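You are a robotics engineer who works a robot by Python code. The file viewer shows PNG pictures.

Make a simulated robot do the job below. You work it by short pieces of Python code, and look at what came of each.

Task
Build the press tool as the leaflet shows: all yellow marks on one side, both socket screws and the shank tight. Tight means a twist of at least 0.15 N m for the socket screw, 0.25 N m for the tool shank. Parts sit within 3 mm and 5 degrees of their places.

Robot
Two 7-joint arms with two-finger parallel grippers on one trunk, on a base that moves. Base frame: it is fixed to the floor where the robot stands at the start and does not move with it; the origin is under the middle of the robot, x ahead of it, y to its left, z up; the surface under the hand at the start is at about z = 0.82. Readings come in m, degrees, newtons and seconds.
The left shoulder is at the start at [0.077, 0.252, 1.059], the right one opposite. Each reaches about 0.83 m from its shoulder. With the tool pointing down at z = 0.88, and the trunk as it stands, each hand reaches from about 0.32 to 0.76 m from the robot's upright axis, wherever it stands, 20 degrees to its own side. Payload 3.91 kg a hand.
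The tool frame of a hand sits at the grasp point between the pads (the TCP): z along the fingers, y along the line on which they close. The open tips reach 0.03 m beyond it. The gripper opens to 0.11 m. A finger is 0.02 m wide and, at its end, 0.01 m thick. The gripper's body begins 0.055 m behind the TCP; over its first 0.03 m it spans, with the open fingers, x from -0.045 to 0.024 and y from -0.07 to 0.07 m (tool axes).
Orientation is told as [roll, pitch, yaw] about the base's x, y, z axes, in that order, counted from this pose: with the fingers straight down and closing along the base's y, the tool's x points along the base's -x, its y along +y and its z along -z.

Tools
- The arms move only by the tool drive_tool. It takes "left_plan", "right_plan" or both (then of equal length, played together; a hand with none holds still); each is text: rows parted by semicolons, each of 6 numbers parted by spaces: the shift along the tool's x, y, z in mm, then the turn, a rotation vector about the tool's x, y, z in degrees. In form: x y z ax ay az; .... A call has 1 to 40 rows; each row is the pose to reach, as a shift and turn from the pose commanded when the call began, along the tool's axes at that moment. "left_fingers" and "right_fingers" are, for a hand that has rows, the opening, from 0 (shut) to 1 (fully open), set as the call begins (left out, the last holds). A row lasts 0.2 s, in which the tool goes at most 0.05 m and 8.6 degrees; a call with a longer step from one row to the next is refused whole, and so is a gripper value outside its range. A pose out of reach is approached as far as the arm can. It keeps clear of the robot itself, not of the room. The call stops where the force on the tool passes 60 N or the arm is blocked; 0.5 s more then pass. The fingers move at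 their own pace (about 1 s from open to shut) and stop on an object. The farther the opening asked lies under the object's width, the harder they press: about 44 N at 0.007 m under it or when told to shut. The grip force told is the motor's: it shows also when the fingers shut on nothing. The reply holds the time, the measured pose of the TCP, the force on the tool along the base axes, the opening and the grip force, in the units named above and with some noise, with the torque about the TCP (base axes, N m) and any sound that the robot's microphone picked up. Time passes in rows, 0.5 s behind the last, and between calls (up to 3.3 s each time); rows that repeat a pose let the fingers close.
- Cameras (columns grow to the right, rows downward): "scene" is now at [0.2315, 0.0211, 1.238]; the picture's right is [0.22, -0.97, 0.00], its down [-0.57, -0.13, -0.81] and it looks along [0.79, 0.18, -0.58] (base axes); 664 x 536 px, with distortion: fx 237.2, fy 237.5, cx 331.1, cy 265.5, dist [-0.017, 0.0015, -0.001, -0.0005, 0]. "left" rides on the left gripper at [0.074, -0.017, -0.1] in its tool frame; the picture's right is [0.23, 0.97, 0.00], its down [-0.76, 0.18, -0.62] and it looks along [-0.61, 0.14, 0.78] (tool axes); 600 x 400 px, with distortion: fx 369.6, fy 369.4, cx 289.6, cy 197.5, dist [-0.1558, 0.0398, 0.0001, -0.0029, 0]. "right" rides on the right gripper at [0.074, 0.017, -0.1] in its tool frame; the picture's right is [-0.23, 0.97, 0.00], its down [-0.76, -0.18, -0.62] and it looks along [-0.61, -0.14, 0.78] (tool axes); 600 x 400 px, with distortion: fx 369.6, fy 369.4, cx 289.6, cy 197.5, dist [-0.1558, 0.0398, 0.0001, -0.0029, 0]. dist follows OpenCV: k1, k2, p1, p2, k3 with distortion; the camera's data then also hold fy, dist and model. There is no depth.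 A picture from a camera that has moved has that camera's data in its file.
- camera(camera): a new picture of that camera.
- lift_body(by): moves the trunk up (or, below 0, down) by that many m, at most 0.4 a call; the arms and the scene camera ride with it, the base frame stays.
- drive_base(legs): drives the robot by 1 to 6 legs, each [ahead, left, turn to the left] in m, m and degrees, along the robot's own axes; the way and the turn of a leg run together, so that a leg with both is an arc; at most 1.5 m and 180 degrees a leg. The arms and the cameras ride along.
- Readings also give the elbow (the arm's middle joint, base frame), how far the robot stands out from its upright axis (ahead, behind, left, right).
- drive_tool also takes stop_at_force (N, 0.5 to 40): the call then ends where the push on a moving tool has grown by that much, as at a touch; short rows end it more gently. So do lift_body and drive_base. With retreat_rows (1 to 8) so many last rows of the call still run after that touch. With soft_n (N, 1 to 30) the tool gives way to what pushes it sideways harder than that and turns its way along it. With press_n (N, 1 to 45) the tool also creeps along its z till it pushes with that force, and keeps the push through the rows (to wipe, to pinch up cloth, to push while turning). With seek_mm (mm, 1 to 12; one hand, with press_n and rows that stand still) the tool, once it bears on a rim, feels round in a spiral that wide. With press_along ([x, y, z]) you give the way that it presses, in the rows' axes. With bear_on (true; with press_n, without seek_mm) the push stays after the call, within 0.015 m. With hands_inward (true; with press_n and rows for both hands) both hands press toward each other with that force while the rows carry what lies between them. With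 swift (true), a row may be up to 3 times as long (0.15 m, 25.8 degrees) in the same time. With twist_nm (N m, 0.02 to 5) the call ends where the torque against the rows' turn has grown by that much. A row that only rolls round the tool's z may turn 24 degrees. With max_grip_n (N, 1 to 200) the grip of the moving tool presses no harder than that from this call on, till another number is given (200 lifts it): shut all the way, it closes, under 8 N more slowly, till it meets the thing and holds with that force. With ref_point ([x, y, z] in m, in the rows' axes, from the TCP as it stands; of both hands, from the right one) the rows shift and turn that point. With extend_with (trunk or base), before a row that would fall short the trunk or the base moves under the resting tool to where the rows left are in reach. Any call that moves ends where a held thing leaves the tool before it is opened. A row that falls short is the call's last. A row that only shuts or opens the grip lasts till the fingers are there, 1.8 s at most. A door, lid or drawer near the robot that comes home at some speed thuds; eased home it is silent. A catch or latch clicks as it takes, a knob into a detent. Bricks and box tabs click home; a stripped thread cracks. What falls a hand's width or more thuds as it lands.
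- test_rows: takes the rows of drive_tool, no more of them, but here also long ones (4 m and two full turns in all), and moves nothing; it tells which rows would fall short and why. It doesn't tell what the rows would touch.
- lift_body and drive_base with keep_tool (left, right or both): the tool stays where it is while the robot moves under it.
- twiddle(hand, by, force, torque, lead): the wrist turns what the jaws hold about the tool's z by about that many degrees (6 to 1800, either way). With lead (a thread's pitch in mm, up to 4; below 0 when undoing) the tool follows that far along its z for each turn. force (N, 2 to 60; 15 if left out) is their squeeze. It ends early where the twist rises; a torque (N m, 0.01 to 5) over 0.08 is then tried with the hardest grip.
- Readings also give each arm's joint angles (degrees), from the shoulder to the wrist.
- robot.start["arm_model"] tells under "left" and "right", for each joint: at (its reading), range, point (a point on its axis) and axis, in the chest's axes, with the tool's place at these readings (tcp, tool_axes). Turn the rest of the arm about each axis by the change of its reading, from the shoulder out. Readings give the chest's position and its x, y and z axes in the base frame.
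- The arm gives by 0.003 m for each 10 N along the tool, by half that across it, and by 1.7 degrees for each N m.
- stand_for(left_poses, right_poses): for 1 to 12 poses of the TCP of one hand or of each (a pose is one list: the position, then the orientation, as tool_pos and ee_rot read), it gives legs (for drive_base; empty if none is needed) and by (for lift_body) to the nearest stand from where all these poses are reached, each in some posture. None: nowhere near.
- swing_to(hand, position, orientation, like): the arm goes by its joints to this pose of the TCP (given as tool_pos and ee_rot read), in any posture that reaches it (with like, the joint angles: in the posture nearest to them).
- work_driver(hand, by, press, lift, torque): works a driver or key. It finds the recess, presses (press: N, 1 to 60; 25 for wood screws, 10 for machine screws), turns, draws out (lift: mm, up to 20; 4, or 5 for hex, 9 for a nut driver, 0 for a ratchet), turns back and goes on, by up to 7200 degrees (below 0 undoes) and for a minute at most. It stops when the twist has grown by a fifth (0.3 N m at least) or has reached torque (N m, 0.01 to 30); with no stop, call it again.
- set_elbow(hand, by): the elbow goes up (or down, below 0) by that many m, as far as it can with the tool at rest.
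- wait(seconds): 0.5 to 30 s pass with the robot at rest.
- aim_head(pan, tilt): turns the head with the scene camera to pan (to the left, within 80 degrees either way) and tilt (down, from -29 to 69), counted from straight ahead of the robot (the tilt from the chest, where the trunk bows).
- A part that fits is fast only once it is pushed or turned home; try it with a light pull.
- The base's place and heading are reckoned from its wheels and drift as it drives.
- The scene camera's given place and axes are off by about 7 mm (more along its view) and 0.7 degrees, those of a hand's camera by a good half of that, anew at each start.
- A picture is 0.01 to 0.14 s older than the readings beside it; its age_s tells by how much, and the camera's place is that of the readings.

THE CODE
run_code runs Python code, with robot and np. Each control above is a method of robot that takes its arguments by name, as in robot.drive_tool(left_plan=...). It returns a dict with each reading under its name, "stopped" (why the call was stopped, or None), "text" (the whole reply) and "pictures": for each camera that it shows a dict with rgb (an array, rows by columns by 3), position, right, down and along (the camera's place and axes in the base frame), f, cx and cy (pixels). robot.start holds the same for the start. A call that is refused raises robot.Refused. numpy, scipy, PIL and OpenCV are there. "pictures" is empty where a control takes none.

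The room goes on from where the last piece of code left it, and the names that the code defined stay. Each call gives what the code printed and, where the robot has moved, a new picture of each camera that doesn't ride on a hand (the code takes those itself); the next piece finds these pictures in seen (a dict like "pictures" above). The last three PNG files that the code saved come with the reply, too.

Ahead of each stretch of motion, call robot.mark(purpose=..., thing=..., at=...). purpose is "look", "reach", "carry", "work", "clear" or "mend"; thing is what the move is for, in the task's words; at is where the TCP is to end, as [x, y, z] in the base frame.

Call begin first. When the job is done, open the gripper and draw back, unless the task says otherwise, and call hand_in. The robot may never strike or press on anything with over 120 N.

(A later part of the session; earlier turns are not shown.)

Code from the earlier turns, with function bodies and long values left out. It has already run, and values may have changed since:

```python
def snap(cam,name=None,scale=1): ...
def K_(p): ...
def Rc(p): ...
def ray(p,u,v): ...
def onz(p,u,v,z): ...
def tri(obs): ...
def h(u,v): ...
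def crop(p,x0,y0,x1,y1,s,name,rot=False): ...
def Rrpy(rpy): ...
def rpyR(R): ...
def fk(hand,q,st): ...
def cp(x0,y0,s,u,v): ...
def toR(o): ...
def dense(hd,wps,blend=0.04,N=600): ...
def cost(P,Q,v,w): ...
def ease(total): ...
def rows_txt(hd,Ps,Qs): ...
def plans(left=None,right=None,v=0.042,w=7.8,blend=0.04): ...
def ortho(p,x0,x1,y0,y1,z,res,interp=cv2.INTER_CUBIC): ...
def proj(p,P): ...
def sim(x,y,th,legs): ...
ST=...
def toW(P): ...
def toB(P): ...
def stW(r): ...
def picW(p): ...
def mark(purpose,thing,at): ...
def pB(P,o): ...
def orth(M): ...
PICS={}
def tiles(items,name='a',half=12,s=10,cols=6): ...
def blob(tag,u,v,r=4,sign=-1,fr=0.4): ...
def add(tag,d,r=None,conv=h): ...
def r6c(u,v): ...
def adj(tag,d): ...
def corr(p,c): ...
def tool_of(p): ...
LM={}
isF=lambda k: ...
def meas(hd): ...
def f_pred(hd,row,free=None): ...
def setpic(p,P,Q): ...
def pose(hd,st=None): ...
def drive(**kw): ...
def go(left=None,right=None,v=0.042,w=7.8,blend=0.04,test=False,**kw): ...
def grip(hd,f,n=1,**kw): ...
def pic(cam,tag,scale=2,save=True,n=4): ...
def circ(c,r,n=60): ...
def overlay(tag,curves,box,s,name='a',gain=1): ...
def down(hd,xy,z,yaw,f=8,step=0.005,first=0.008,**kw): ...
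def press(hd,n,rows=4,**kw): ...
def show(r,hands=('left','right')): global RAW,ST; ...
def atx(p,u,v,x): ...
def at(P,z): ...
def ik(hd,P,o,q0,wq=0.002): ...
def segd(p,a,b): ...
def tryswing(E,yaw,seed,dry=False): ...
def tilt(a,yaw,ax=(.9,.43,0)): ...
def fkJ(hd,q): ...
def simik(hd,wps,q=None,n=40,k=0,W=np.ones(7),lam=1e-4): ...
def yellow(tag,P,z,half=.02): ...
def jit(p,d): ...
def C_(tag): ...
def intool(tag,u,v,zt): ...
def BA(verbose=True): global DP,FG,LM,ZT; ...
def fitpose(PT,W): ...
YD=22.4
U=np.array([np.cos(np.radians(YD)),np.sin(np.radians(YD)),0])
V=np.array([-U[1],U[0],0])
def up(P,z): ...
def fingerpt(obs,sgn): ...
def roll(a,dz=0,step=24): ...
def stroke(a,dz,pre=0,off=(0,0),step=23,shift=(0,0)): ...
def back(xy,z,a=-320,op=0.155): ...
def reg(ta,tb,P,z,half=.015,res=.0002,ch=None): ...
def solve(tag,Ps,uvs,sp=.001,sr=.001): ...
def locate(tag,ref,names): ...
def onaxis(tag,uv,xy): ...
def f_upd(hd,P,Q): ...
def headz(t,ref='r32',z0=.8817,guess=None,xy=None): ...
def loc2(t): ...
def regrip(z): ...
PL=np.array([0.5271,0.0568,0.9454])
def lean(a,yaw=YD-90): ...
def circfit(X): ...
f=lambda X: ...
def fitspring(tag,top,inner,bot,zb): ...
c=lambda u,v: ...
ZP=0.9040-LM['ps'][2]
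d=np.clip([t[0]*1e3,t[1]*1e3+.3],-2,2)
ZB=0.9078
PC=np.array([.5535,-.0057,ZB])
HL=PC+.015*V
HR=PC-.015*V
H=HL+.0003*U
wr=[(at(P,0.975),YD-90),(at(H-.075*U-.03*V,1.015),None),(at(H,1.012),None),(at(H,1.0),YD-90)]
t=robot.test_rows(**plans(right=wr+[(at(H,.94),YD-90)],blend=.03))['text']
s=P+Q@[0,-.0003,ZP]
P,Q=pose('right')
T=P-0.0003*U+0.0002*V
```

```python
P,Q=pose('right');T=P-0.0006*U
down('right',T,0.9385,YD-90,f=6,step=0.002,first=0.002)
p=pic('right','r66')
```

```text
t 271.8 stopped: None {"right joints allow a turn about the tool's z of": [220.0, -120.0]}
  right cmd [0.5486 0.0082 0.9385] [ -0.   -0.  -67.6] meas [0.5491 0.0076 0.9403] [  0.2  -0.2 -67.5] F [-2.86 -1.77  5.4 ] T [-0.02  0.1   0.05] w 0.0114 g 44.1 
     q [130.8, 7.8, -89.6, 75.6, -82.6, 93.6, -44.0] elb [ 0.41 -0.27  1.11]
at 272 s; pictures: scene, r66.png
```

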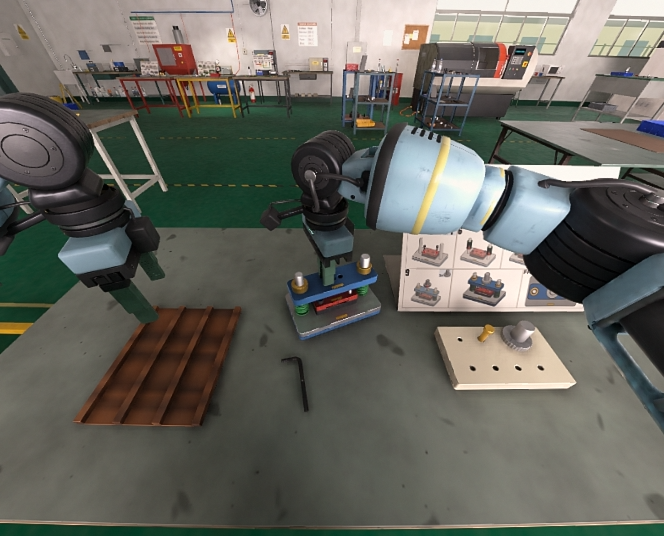

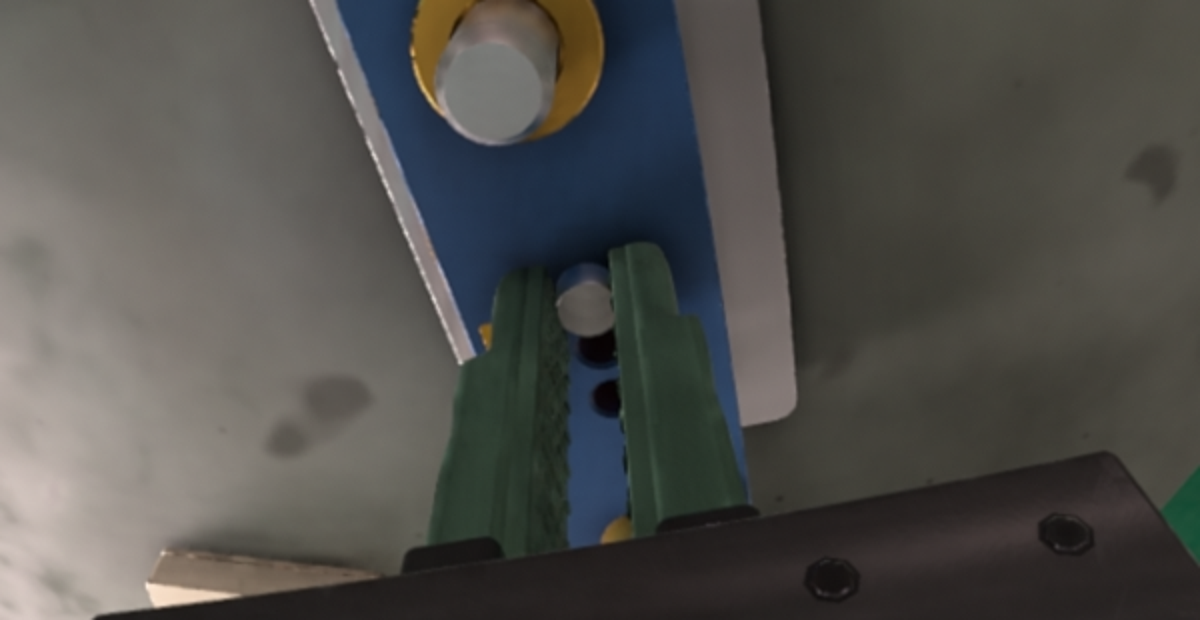

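```python
P,Q=pose('right')
mark('clear','silver punch',up(P,0.995))
grip('right',0.255)
p=pic('right','r67')
print(LM['pg'],{k:v for k,v in LM.items()})
```

```text
t 273.1 stopped: None {'right_mean force': array([-0.29, -0.05,  0.16]), "right joints allow a turn about the tool's z of": [220.0, -120.0]}
  right cmd [0.5486 0.0082 0.9385] [ -0.   -0.  -67.6] meas [0.5492 0.0077 0.9403] [  0.2  -0.2 -67.5] F [-0.49 -0.61  0.5 ] T [-0.    0.02 -0.02] w 0.0285 g 0.1 
     q [130.8, 7.8, -89.5, 75.8, -82.6, 93.6, -43.8] elb [ 0.41 -0.27  1.11]
[ 0.4608 -0.2867  0.8798] {'d1': array([ 0.4052, -0.2469,  0.869 ]), 'd2': array([ 0.4053, -0.2867,  0.8694]), 'sc1': array([ 0.4057, -0.3272,  0.8648]), 'sc2': array([ 0.4058, -0.3669,  0.8651]), 'ps': array([ 0.4603, -0.2463,  0.8803]), 'g1': array([ 0.5428, -0.257 ,  0.833 ]), 'arr9': array([ 0.5668, -0.2065,  0.8741]), 'k1': array([ 0.5035, -0.181 ,  0.8213]), 'g2': array([ 0.5876, -0.1569,  0.908 ]), 'g3': array([ 0.5868, -0.2571,  0.908 ]), 'k3': array([ 0.4209, -0.129 ,  0.8213]), 'k4': array([0.4473, 0.1457, 0.8214]), 'k5': array([ 0.6592, -0.1337,  0.8213]), 'hFR': array([ 0.5549, -0.041 ,  0.8436]), 'hBR': array([ 0.5792, -0.032 ,  0.8435]), 'hFL': array([0.5274, 0.0203, 0.8435]), 'hBL': array([0.5542, 0.0313, 0.8436]), 'bFR': array([0.3624, 0.1995, 0.8469]), 'bBR': array([0.3883, 0.1988, 0.8468]), 'bPR': array([0.3743, 0.2177, 0.8468]), 'bPL': array([0.374 , 0.2477, 0.8469]), 'bFL': array([0.3601, 0.2667, 0.8468]), 'rPR': array([0.4066, 0.3319, 0.8444]), 'rPL': array([0.4058, 0.3622, 0.8444]), 'rFL': array([0.3915, 0.3805, 0.8444]), 'rBL': array([0.4204, 0.3813, 0.8444]), 'k8': array([0.4349, 0.4606, 0.8213]), 'k9': array([0.4571, 0.4853, 0.8213]), 'k10': array([0.6   , 0.3139, 0.8213]), 'uM': array([0.477 , 0.2902, 0.8486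]), 'uL': array([0.4772, 0.3054, 0.8486]), 'ka': array([0.3361, 0.3327, 0.8213]), 'kb': array([0.3039, 0.4991, 0.8213]), 'kc': array([0.3894, 0.5069, 0.8213]), 'stc': array([0.4353, 0.5727, 0.8247]), 'bBL': array([0.3891, 0.2667, 0.8468]), 'rFR': array([0.395 , 0.3136, 0.8444]), 'rBR': array([0.421 , 0.3133, 0.8444]), 'uR': array([0.477 , 0.2753, 0.8486]), 'pg': array([ 0.4608, -0.2867,  0.8798]), 'pL': array([0.527 , 0.0565, 0.9454]), 'pR': array([ 0.5788, -0.0692,  0.9454]), 'hY': array([ 0.5099, -0.0241,  0.8439]), 'BuL': array([0.4772, 0.3584, 0.8624]), 'BuR': array([0.477 , 0.2221, 0.862 ]), 'w2': array([ 0.4058, -0.2876,  0.8413]), 'w1': array([ 0.4054, -0.2469,  0.8425]), 'qBR': array([ 0.5794, -0.0317,  0.8697]), 'qPR': array([ 0.5593, -0.0193,  0.8693]), 'dFR': array([ 0.5543, -0.0406,  0.8764]), 'qPL': array([0.5479, 0.0082, 0.8696]), 'qY': array([ 0.5347, -0.0135,  0.8702]), 'sB': array([ 0.5791, -0.0314,  0.8816])}
at 273 s; pictures: scene, r67.png
```

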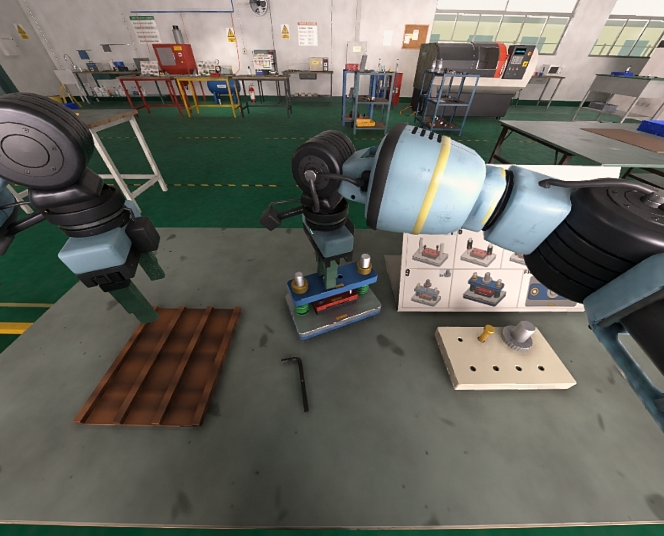

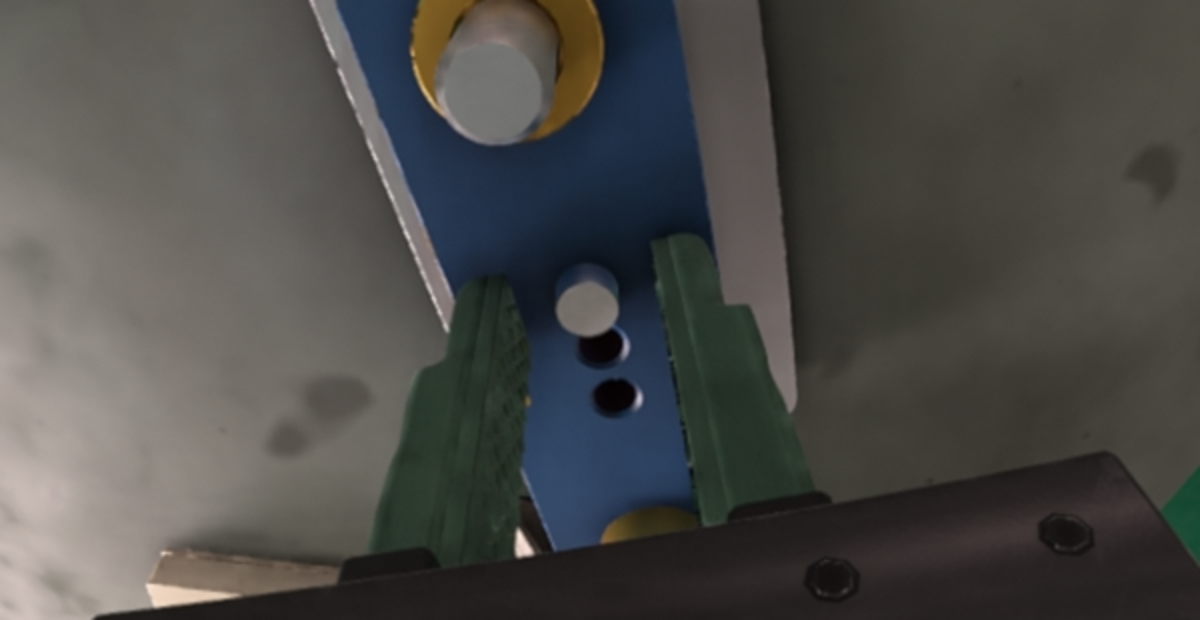

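```python
overlay('r67',[circ(up(HL,0.9078),0.0065),circ(up(HL,0.9158),0.0065),circ(PC,0.005),circ(HR,0.005)],(250,110,350,220),8,'a',1.5)
crop(PICS['r67'],250,110,350,220,8,'b')
```

```text
at 273 s; pictures: a.png, b.png
```

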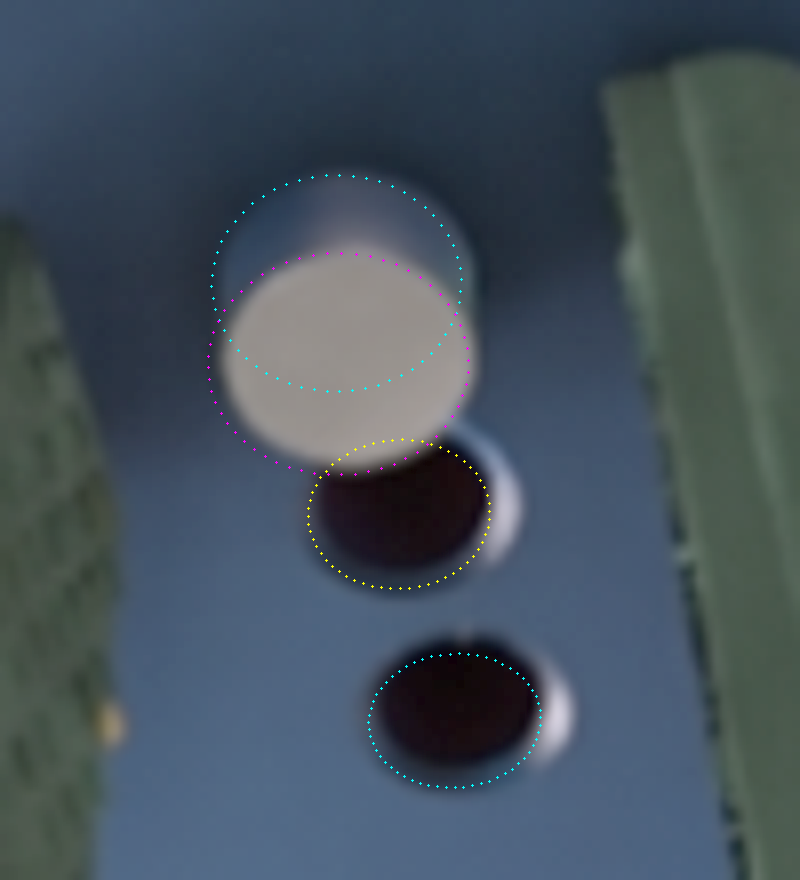

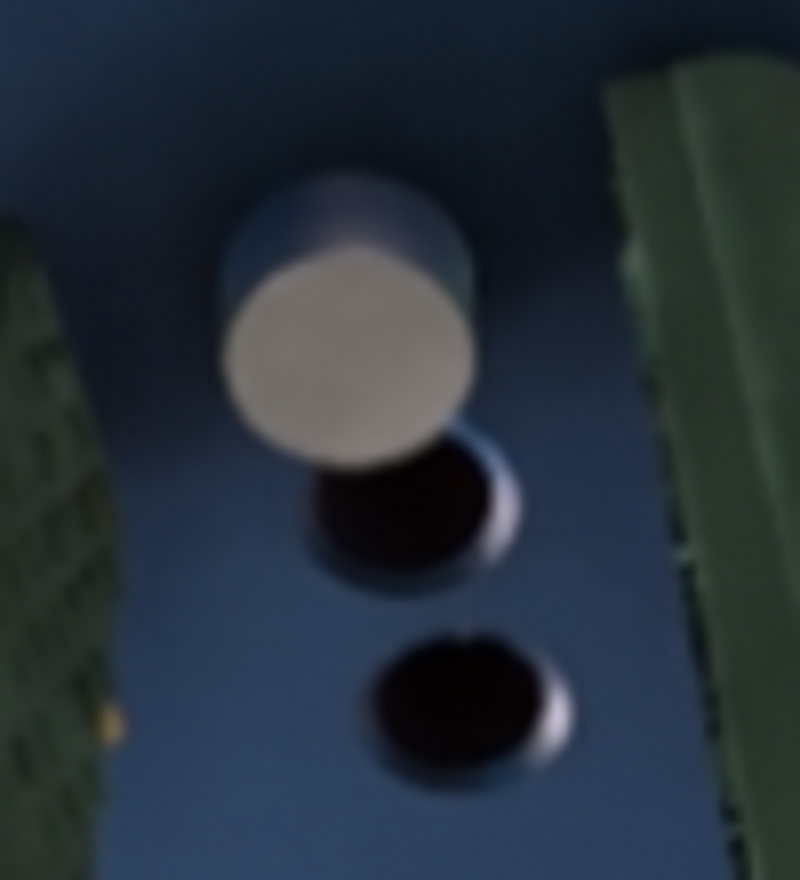

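```python
P,Q=pose('right');G=LM['pg']+0.0003*U
wp=[(up(P,0.995),YD-90),(np.array([0.475,-0.15,0.995]),YD-90),(up(G,0.965),YD-90),(up(G,0.922),YD-90)]
go(right=wp,test=True)
mark('reach','gold punch',up(G,0.9035))
go(right=wp,blend=0.025)
p=pic('right','r68')
overlay('r68',[circ(LM['pg'],0.008)],(220,60,380,220),6,'a',1.3)
```

```text
[12] every row is in reach
t 276.0 stopped: None {"right joints allow a turn about the tool's z of": [230.0, -110.0]}
  right cmd [ 0.461  -0.2868  0.9215] [  0.02  -0.09 -67.56] meas [ 0.4616 -0.2866  0.9208] [  0.1  -0.3 -67.5] F [ 0.1  0.1 -0.6] T [-0.01  0.01  0.01] w 0.0285 g 0.1 
     q [127.7, 60.4, -86.9, 116.7, -84.5, 95.7, -55.5] elb [ 0.27 -0.52  1.08]
at 276 s; pictures: scene, r68.png, a.png
```

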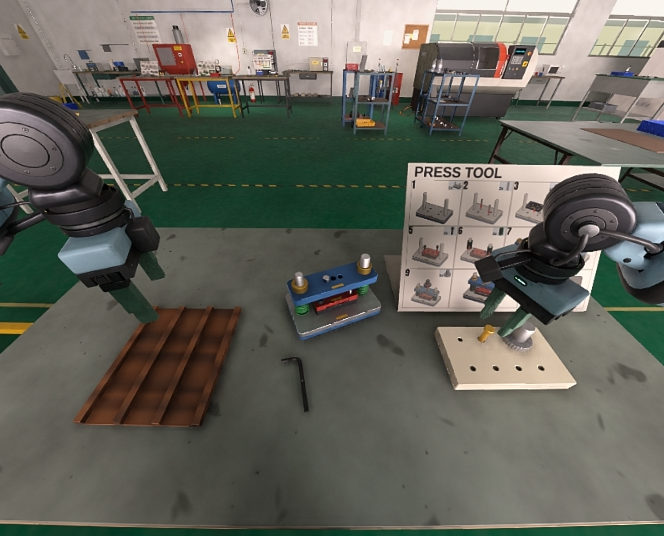

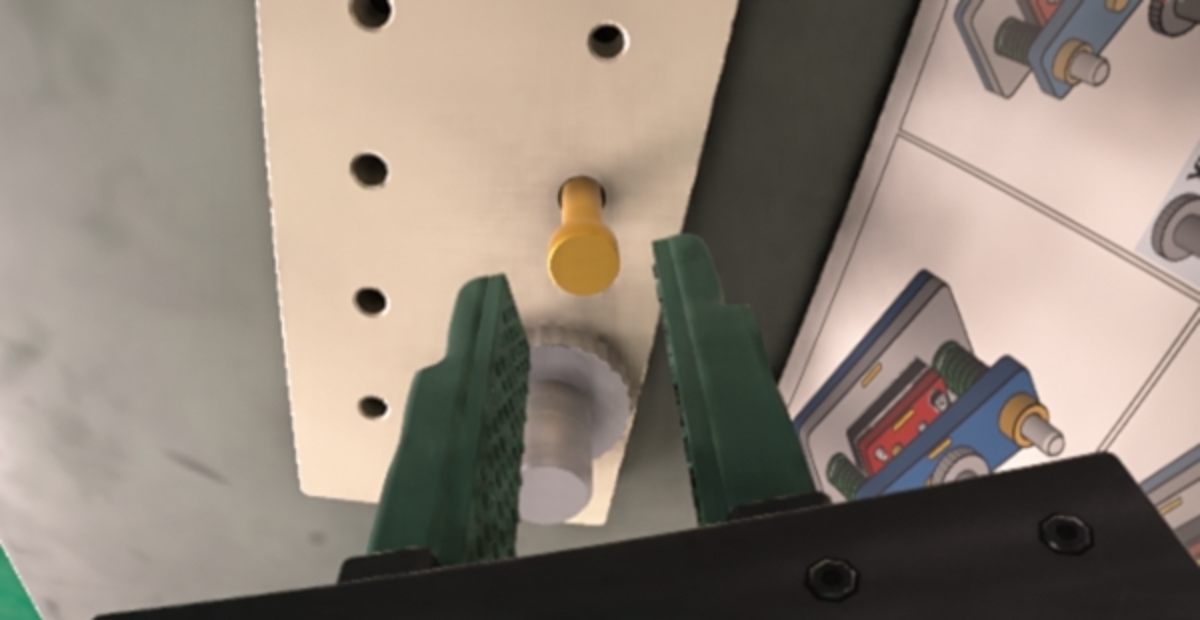

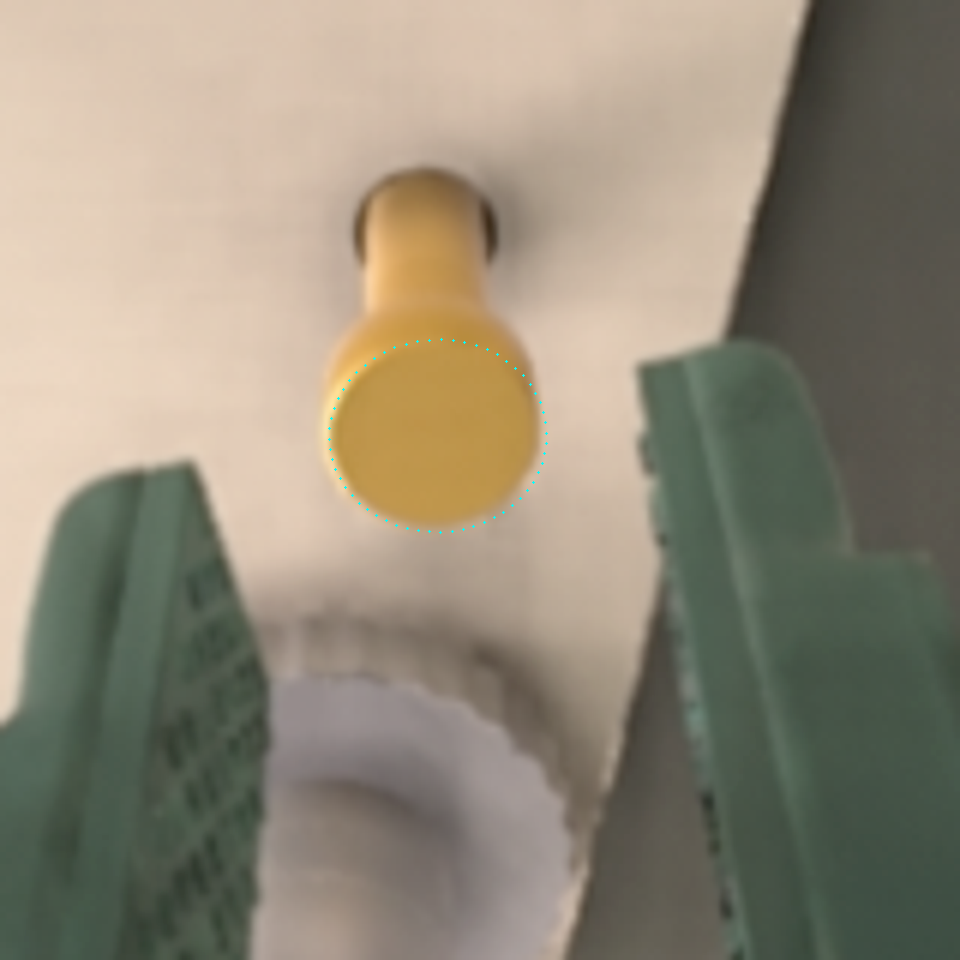

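```python
c=C_('r68')
print('hole',onz(c,*cp(220,60,6,426,229),0.842),'head',onz(c,*cp(220,60,6,434,434),0.8798))
Hh=onz(c,*cp(220,60,6,426,229),0.842)
S=np.array([0.4613,-0.351,0.8875])
overlay('r68',[circ(Hh,0.006),circ(S,0.011),circ(up(S,0.850),0.025),circ(up(S,0.842),0.025)],(230,70,350,280),5,'a',1.3)
```

```text
hole [ 0.4603 -0.2865  0.842 ] head [ 0.4605 -0.2864  0.8798]
at 276 s; pictures: a.png
```

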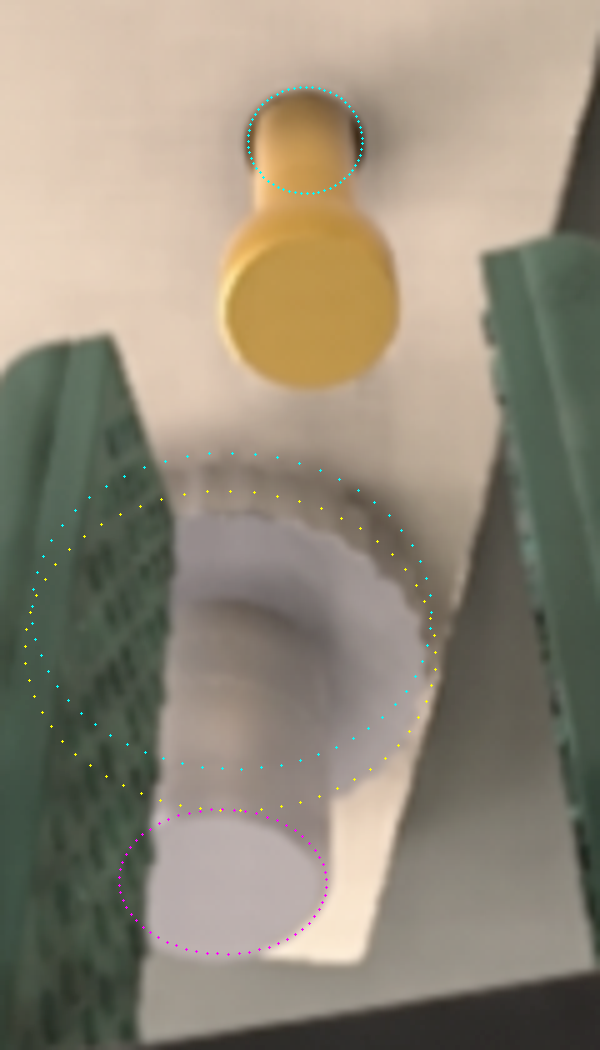

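```python
G=np.array([0.4605,-0.2864,0])+0.0003*U
go(right=[(up(G,0.9035),YD-90)],v=0.012)
grip('right',0)
if ST['right_finger_force']<35: grip('right',0)
p=pic('right','r69',save=False)
P,Q=pose('right')
overlay('r69',[circ(P+Q@np.array([0,-0.0003,ZP]),0.0078),circ(Hh,0.006)],(220,60,380,220),6,'a',1.3)
```

```text
t 277.1 stopped: None {"right joints allow a turn about the tool's z of": [220.0, -110.0]}
  right cmd [ 0.4606 -0.2859  0.9031] [  0.04  -0.06 -67.61] meas [ 0.4605 -0.2853  0.9026] [  0.2  -0.3 -67.7] F [-0.31  0.39  0.1 ] T [-0.02  0.01 -0.02] w 0.0285 g 0.1 
     q [125.6, 60.7, -87.6, 117.4, -86.5, 93.9, -55.2] elb [ 0.27 -0.53  1.07]
t 277.7 stopped: None {'right_mean force': array([-0.05, -0.04, -0.22]), "right joints allow a turn about the tool's z of": [220.0, -110.0]}
  right cmd [ 0.4604 -0.2858  0.9032] [  0.09  -0.   -67.62] meas [ 0.4604 -0.2858  0.903 ] [  0.3   0.2 -67.6] F [-0.09 -0.5   0.9 ] T [-0.01  0.03 -0.01] w 0.0141 g 44.1 
     q [125.5, 61.0, -87.5, 117.3, -86.3, 93.5, -55.5] elb [ 0.27 -0.53  1.07]
at 278 s; pictures: scene, a.png
```

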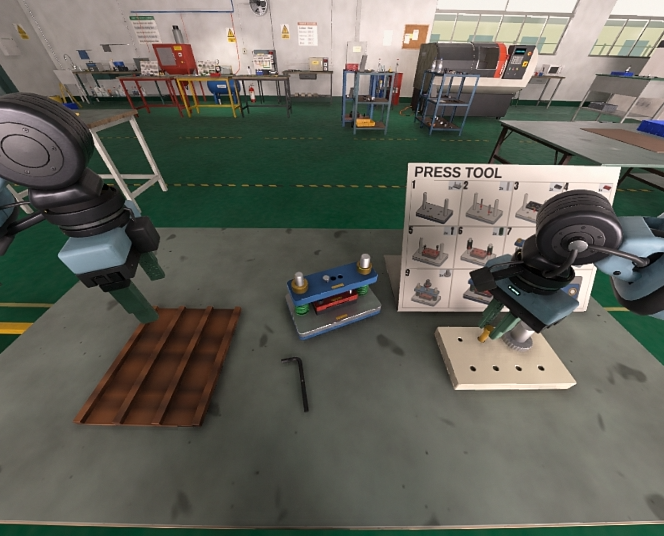

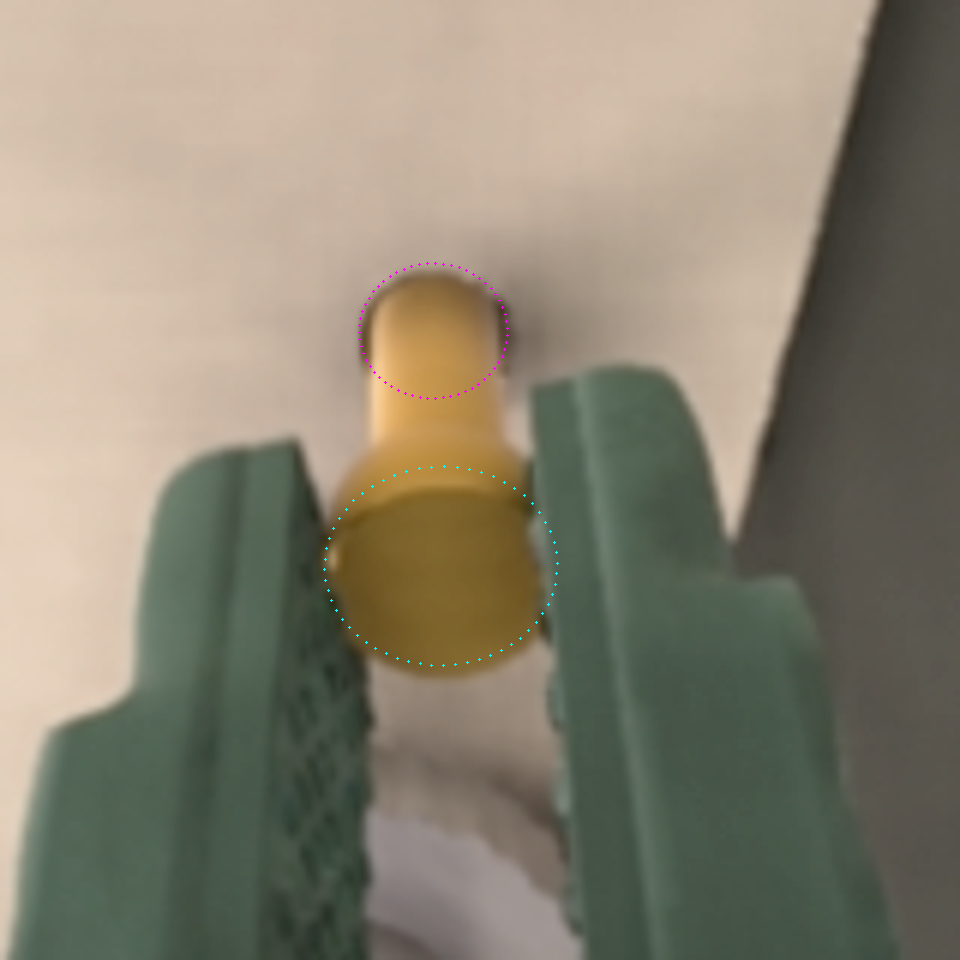

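```python
P,Q=pose('right');T=HR+0.001*V+0.0003*U
wp=[(up(P,0.955),YD-90),(np.array([0.475,-0.15,1.01]),YD-90),(up(T-0.05*U,1.012),YD-90),(up(T,1.008),YD-90),(up(T,0.996),YD-90)]
go(right=wp,test=True,blend=0.02)
mark('carry','gold punch',up(T,0.939))
go(right=wp,blend=0.02,v=0.034)
p=pic('right','r70')
P,Q=pose('right')
overlay('r70',[circ(P+Q@np.array([-0.001,-0.0003,ZP]),0.0078),circ(P+Q@np.array([-0.001,-0.0003,ZP+0.053]),0.0045),circ(HR,0.0055),circ(up(HL,0.9158),0.0063),circ(PC,0.006)],(200,10,360,180),6,'a',1.5)
```

```text
[11] every row is in reach
t 280.8 stopped: None {"right joints allow a turn about the tool's z of": [240.0, -120.0]}
  right cmd [ 0.5599 -0.0185  0.9964] [  0.03   0.03 -67.61] meas [ 0.5614 -0.0188  0.9964] [  0.1   0.2 -67.6] F [ 0.32 -0.79  0.2 ] T [-0.    0.01  0.01] w 0.0147 g 43.9 
     q [134.5, 10.0, -85.8, 72.9, -80.4, 99.3, -48.0] elb [ 0.4  -0.28  1.13]
at 281 s; pictures: scene, r70.png, a.png
```

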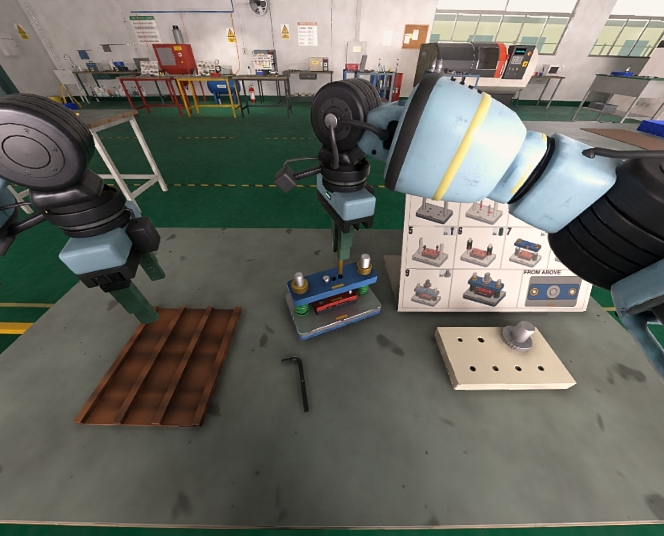

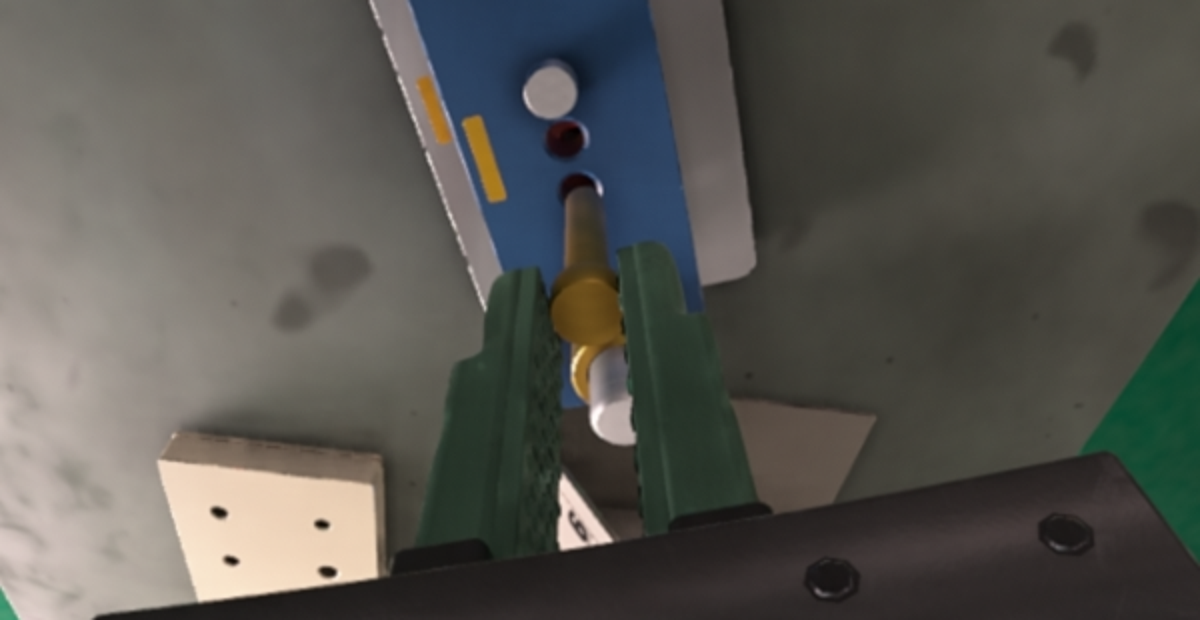

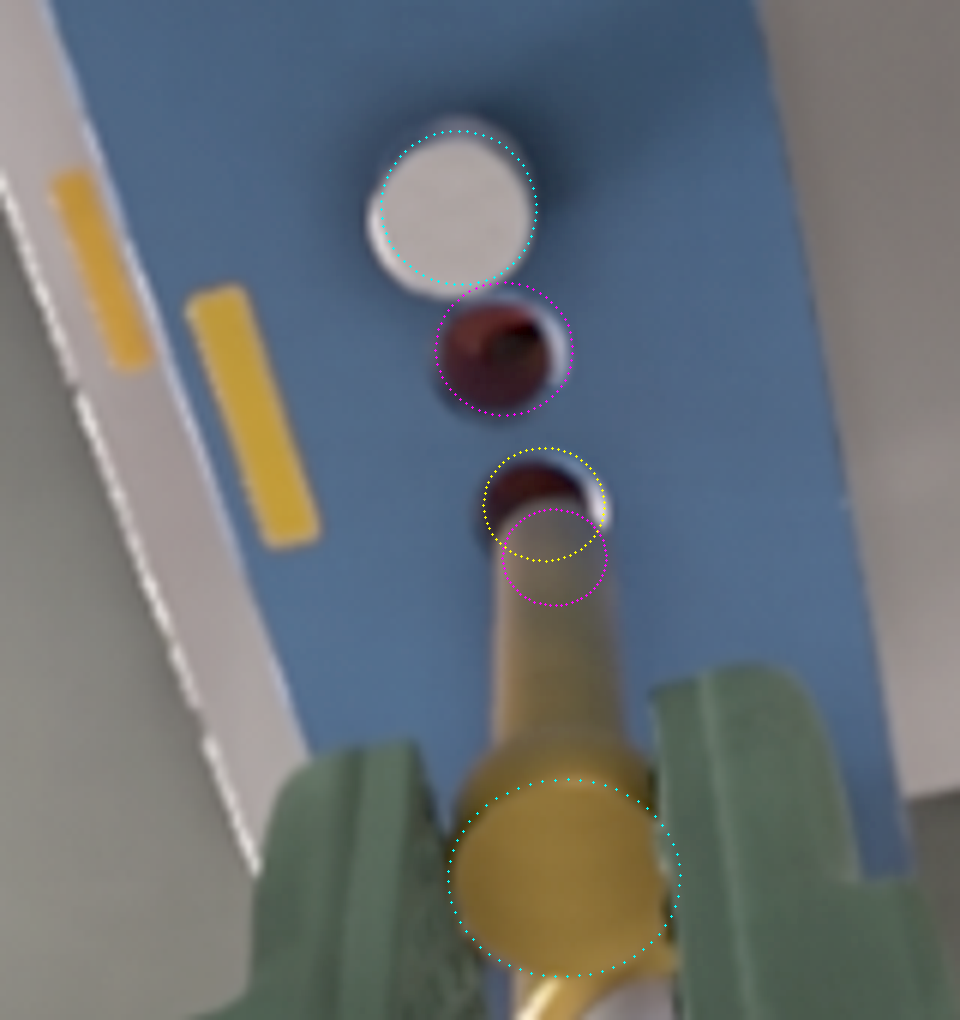

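```python
P,Q=pose('right');T=P-0.0009*V-0.0006*U
down('right',T,0.9385,YD-90,f=5,first=0.005)
p=pic('right','r71')
```

```text
t 282.1 stopped: stopped in row 4 (right hand): the force on the tool changed by as much as was asked; the commanded pose now lies on the row's line, as far along as the tool got {"right joints allow a turn about the tool's z of": [220.0, -120.0]}
  right cmd [ 0.56   -0.0203  0.9875] [  0.02   0.06 -67.6 ] meas [ 0.5611 -0.0205  0.9869] [  0.1   0.2 -67.6] F [-0.62  0.69  0.7 ] T [ 0.03 -0.01  0.02] w 0.0147 g 44.0 
     q [133.6, 10.7, -86.1, 73.9, -81.0, 98.5, -47.7] elb [ 0.4  -0.28  1.13]
at 282 s; pictures: scene, r71.png
```

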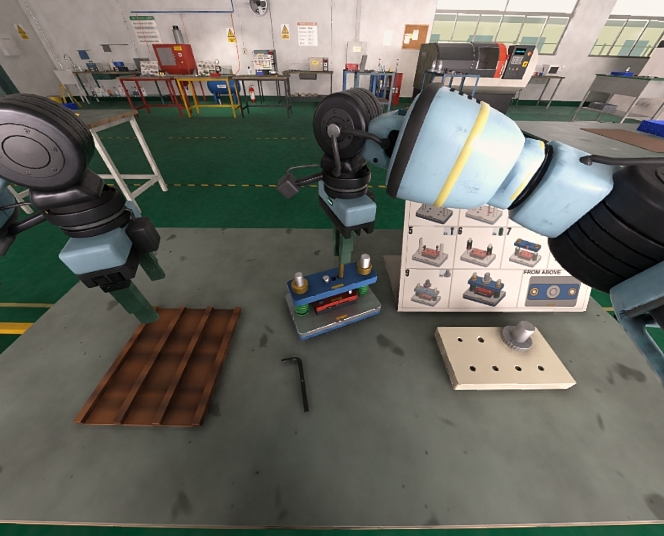

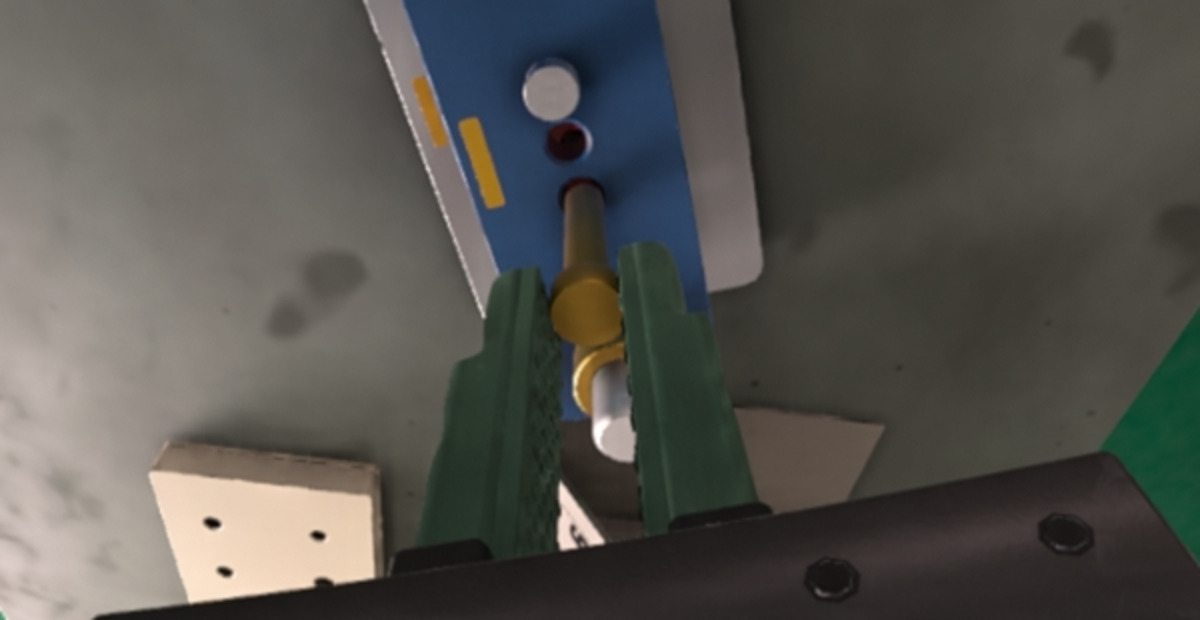

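```python
P,Q=pose('right')
overlay('r71',[circ(P+Q@np.array([-0.001,-0.0003,ZP]),0.0078),circ(P+Q@np.array([-0.001,-0.0003,ZP+0.056]),0.005),circ(HR,0.006),circ(up(HL,0.9158),0.0063),circ(PC,0.006)],(240,20,340,180),8,'a',1.7)
overlay('r71',[],(265,55,320,125),14,'b',2.0)
```

```text
at 282 s; pictures: a.png, b.png
```

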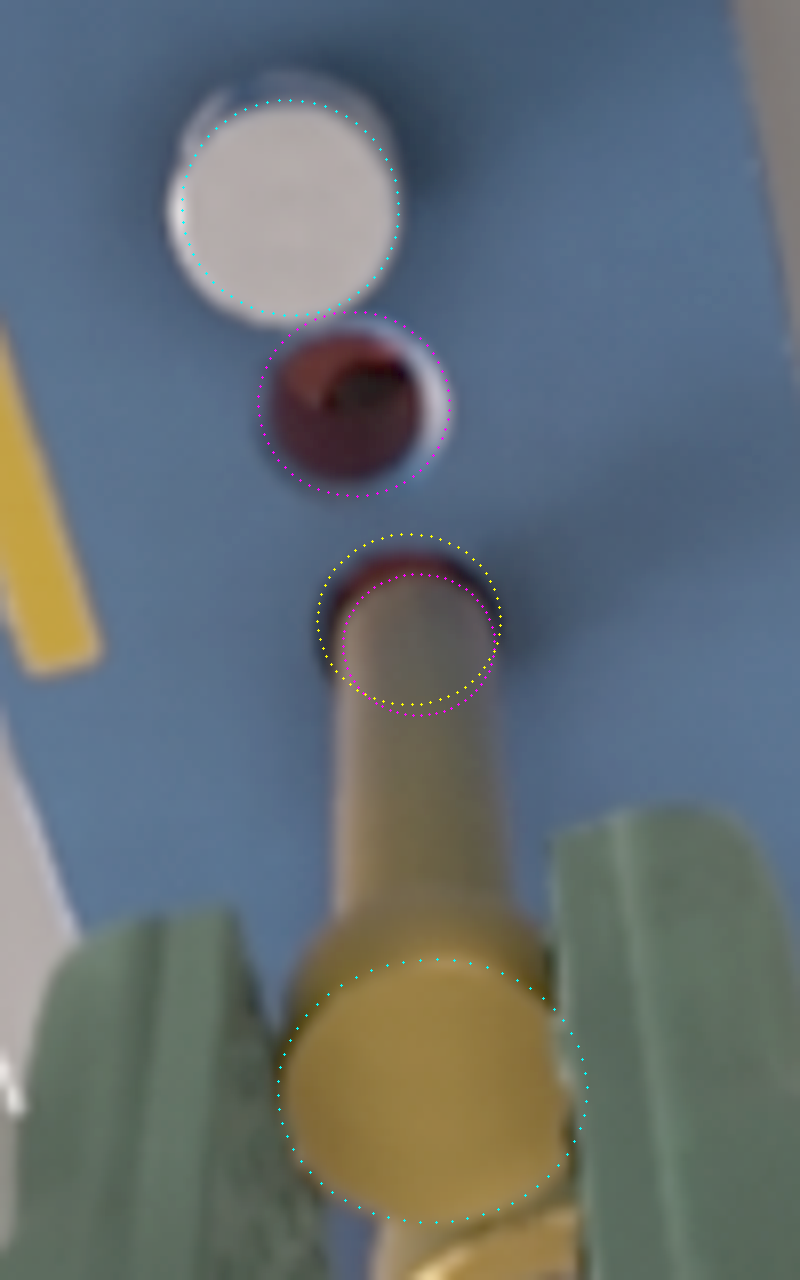

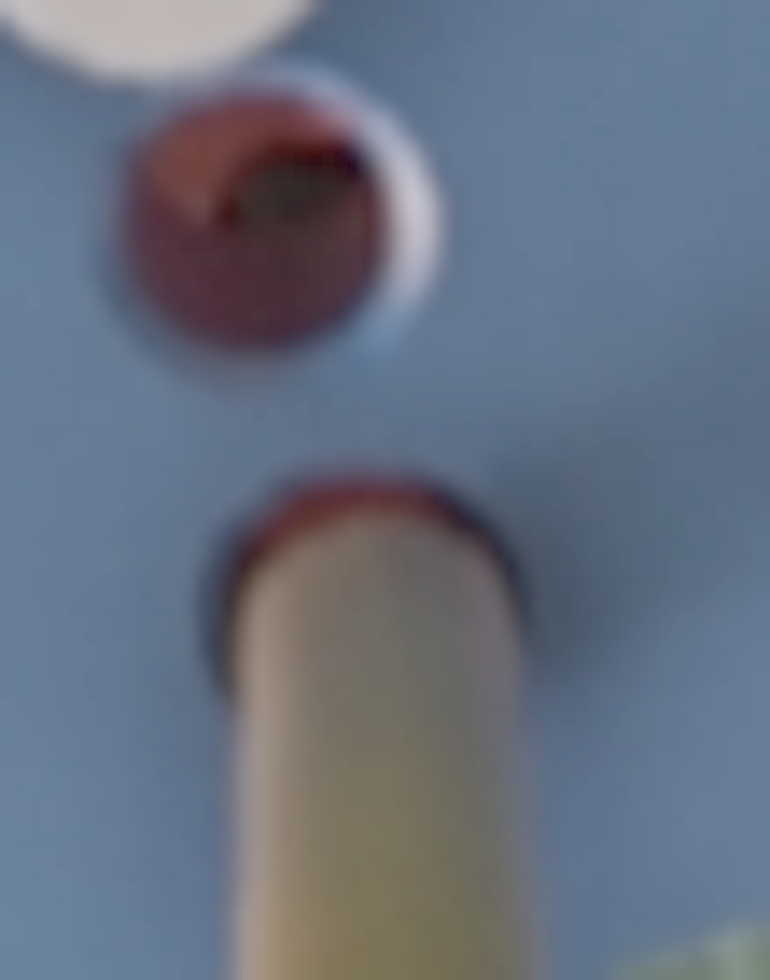

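```python
P,Q=pose('right');T=P+0.001*V-0.0002*U
Ps=[up(T,P[2]-0.0003),up(T,P[2]-0.002),up(T,P[2]-0.005)]+[up(T,z) for z in np.linspace(P[2]-0.01,0.9385,9)]
drive(right_plan=rows_txt('right',Ps,[Q]*len(Ps)),stop_at_force=7)
p=pic('right','r72')
```

```text
t 284.9 stopped: None {"right joints allow a turn about the tool's z of": [220.0, -120.0]}
  right cmd [ 0.5595 -0.0194  0.9385] [  0.02   0.06 -67.6 ] meas [ 0.5587 -0.0199  0.9395] [  0.2  -0.  -67.6] F [0.7  0.02 5.  ] T [-0.09  0.01  0.03] w 0.0147 g 44.2 
     q [129.5, 11.5, -88.1, 76.8, -84.1, 94.6, -46.4] elb [ 0.41 -0.29  1.1 ]
at 285 s; pictures: scene, r72.png
```

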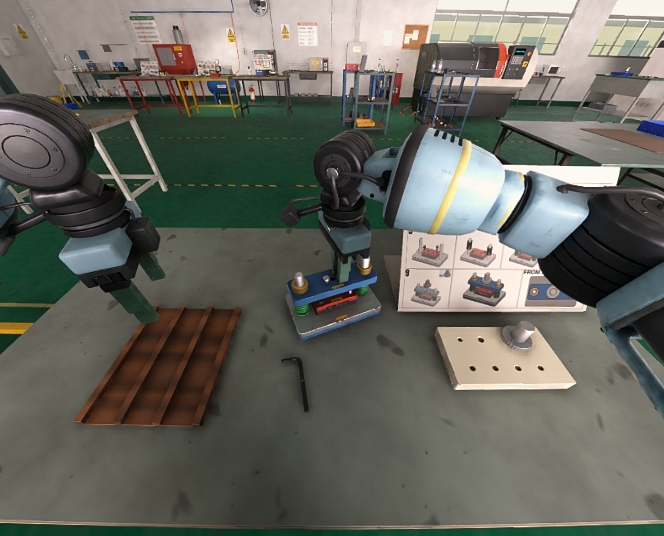

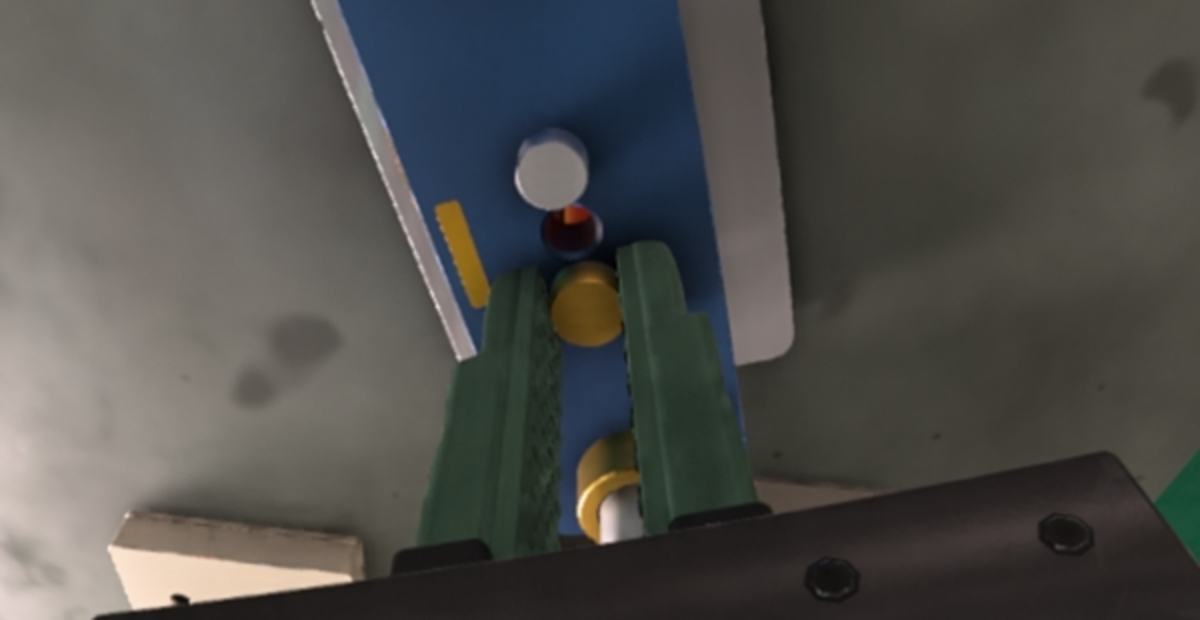

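```python
P,Q=pose('right')
mark('clear','gold punch',up(P,0.995))
grip('right',0.34)
p=pic('right','r73',save=False)
overlay('r73',[circ(up(HR,0.9158),0.0078),circ(HR,0.0078),circ(PC,0.006),circ(up(HL,0.9158),0.0065),circ(HL,0.0065)],(240,50,340,190),7,'a',1.5)
crop(PICS['r73'],0,0,600,400,2,'b')
```

```text
t 285.9 stopped: None {'right_mean force': array([ 0.24,  0.02, -0.17]), "right joints allow a turn about the tool's z of": [220.0, -120.0]}
  right cmd [ 0.5595 -0.0194  0.9385] [  0.02   0.06 -67.6 ] meas [ 0.5586 -0.0199  0.9394] [  0.1   0.  -67.6] F [ 0.61 -0.39  0.6 ] T [ 0.03  0.05 -0.03] w 0.0376 g 0.1 
     q [129.5, 11.5, -88.1, 76.8, -84.0, 94.6, -46.3] elb [ 0.41 -0.29  1.1 ]
at 286 s; pictures: scene, a.png, b.png
```

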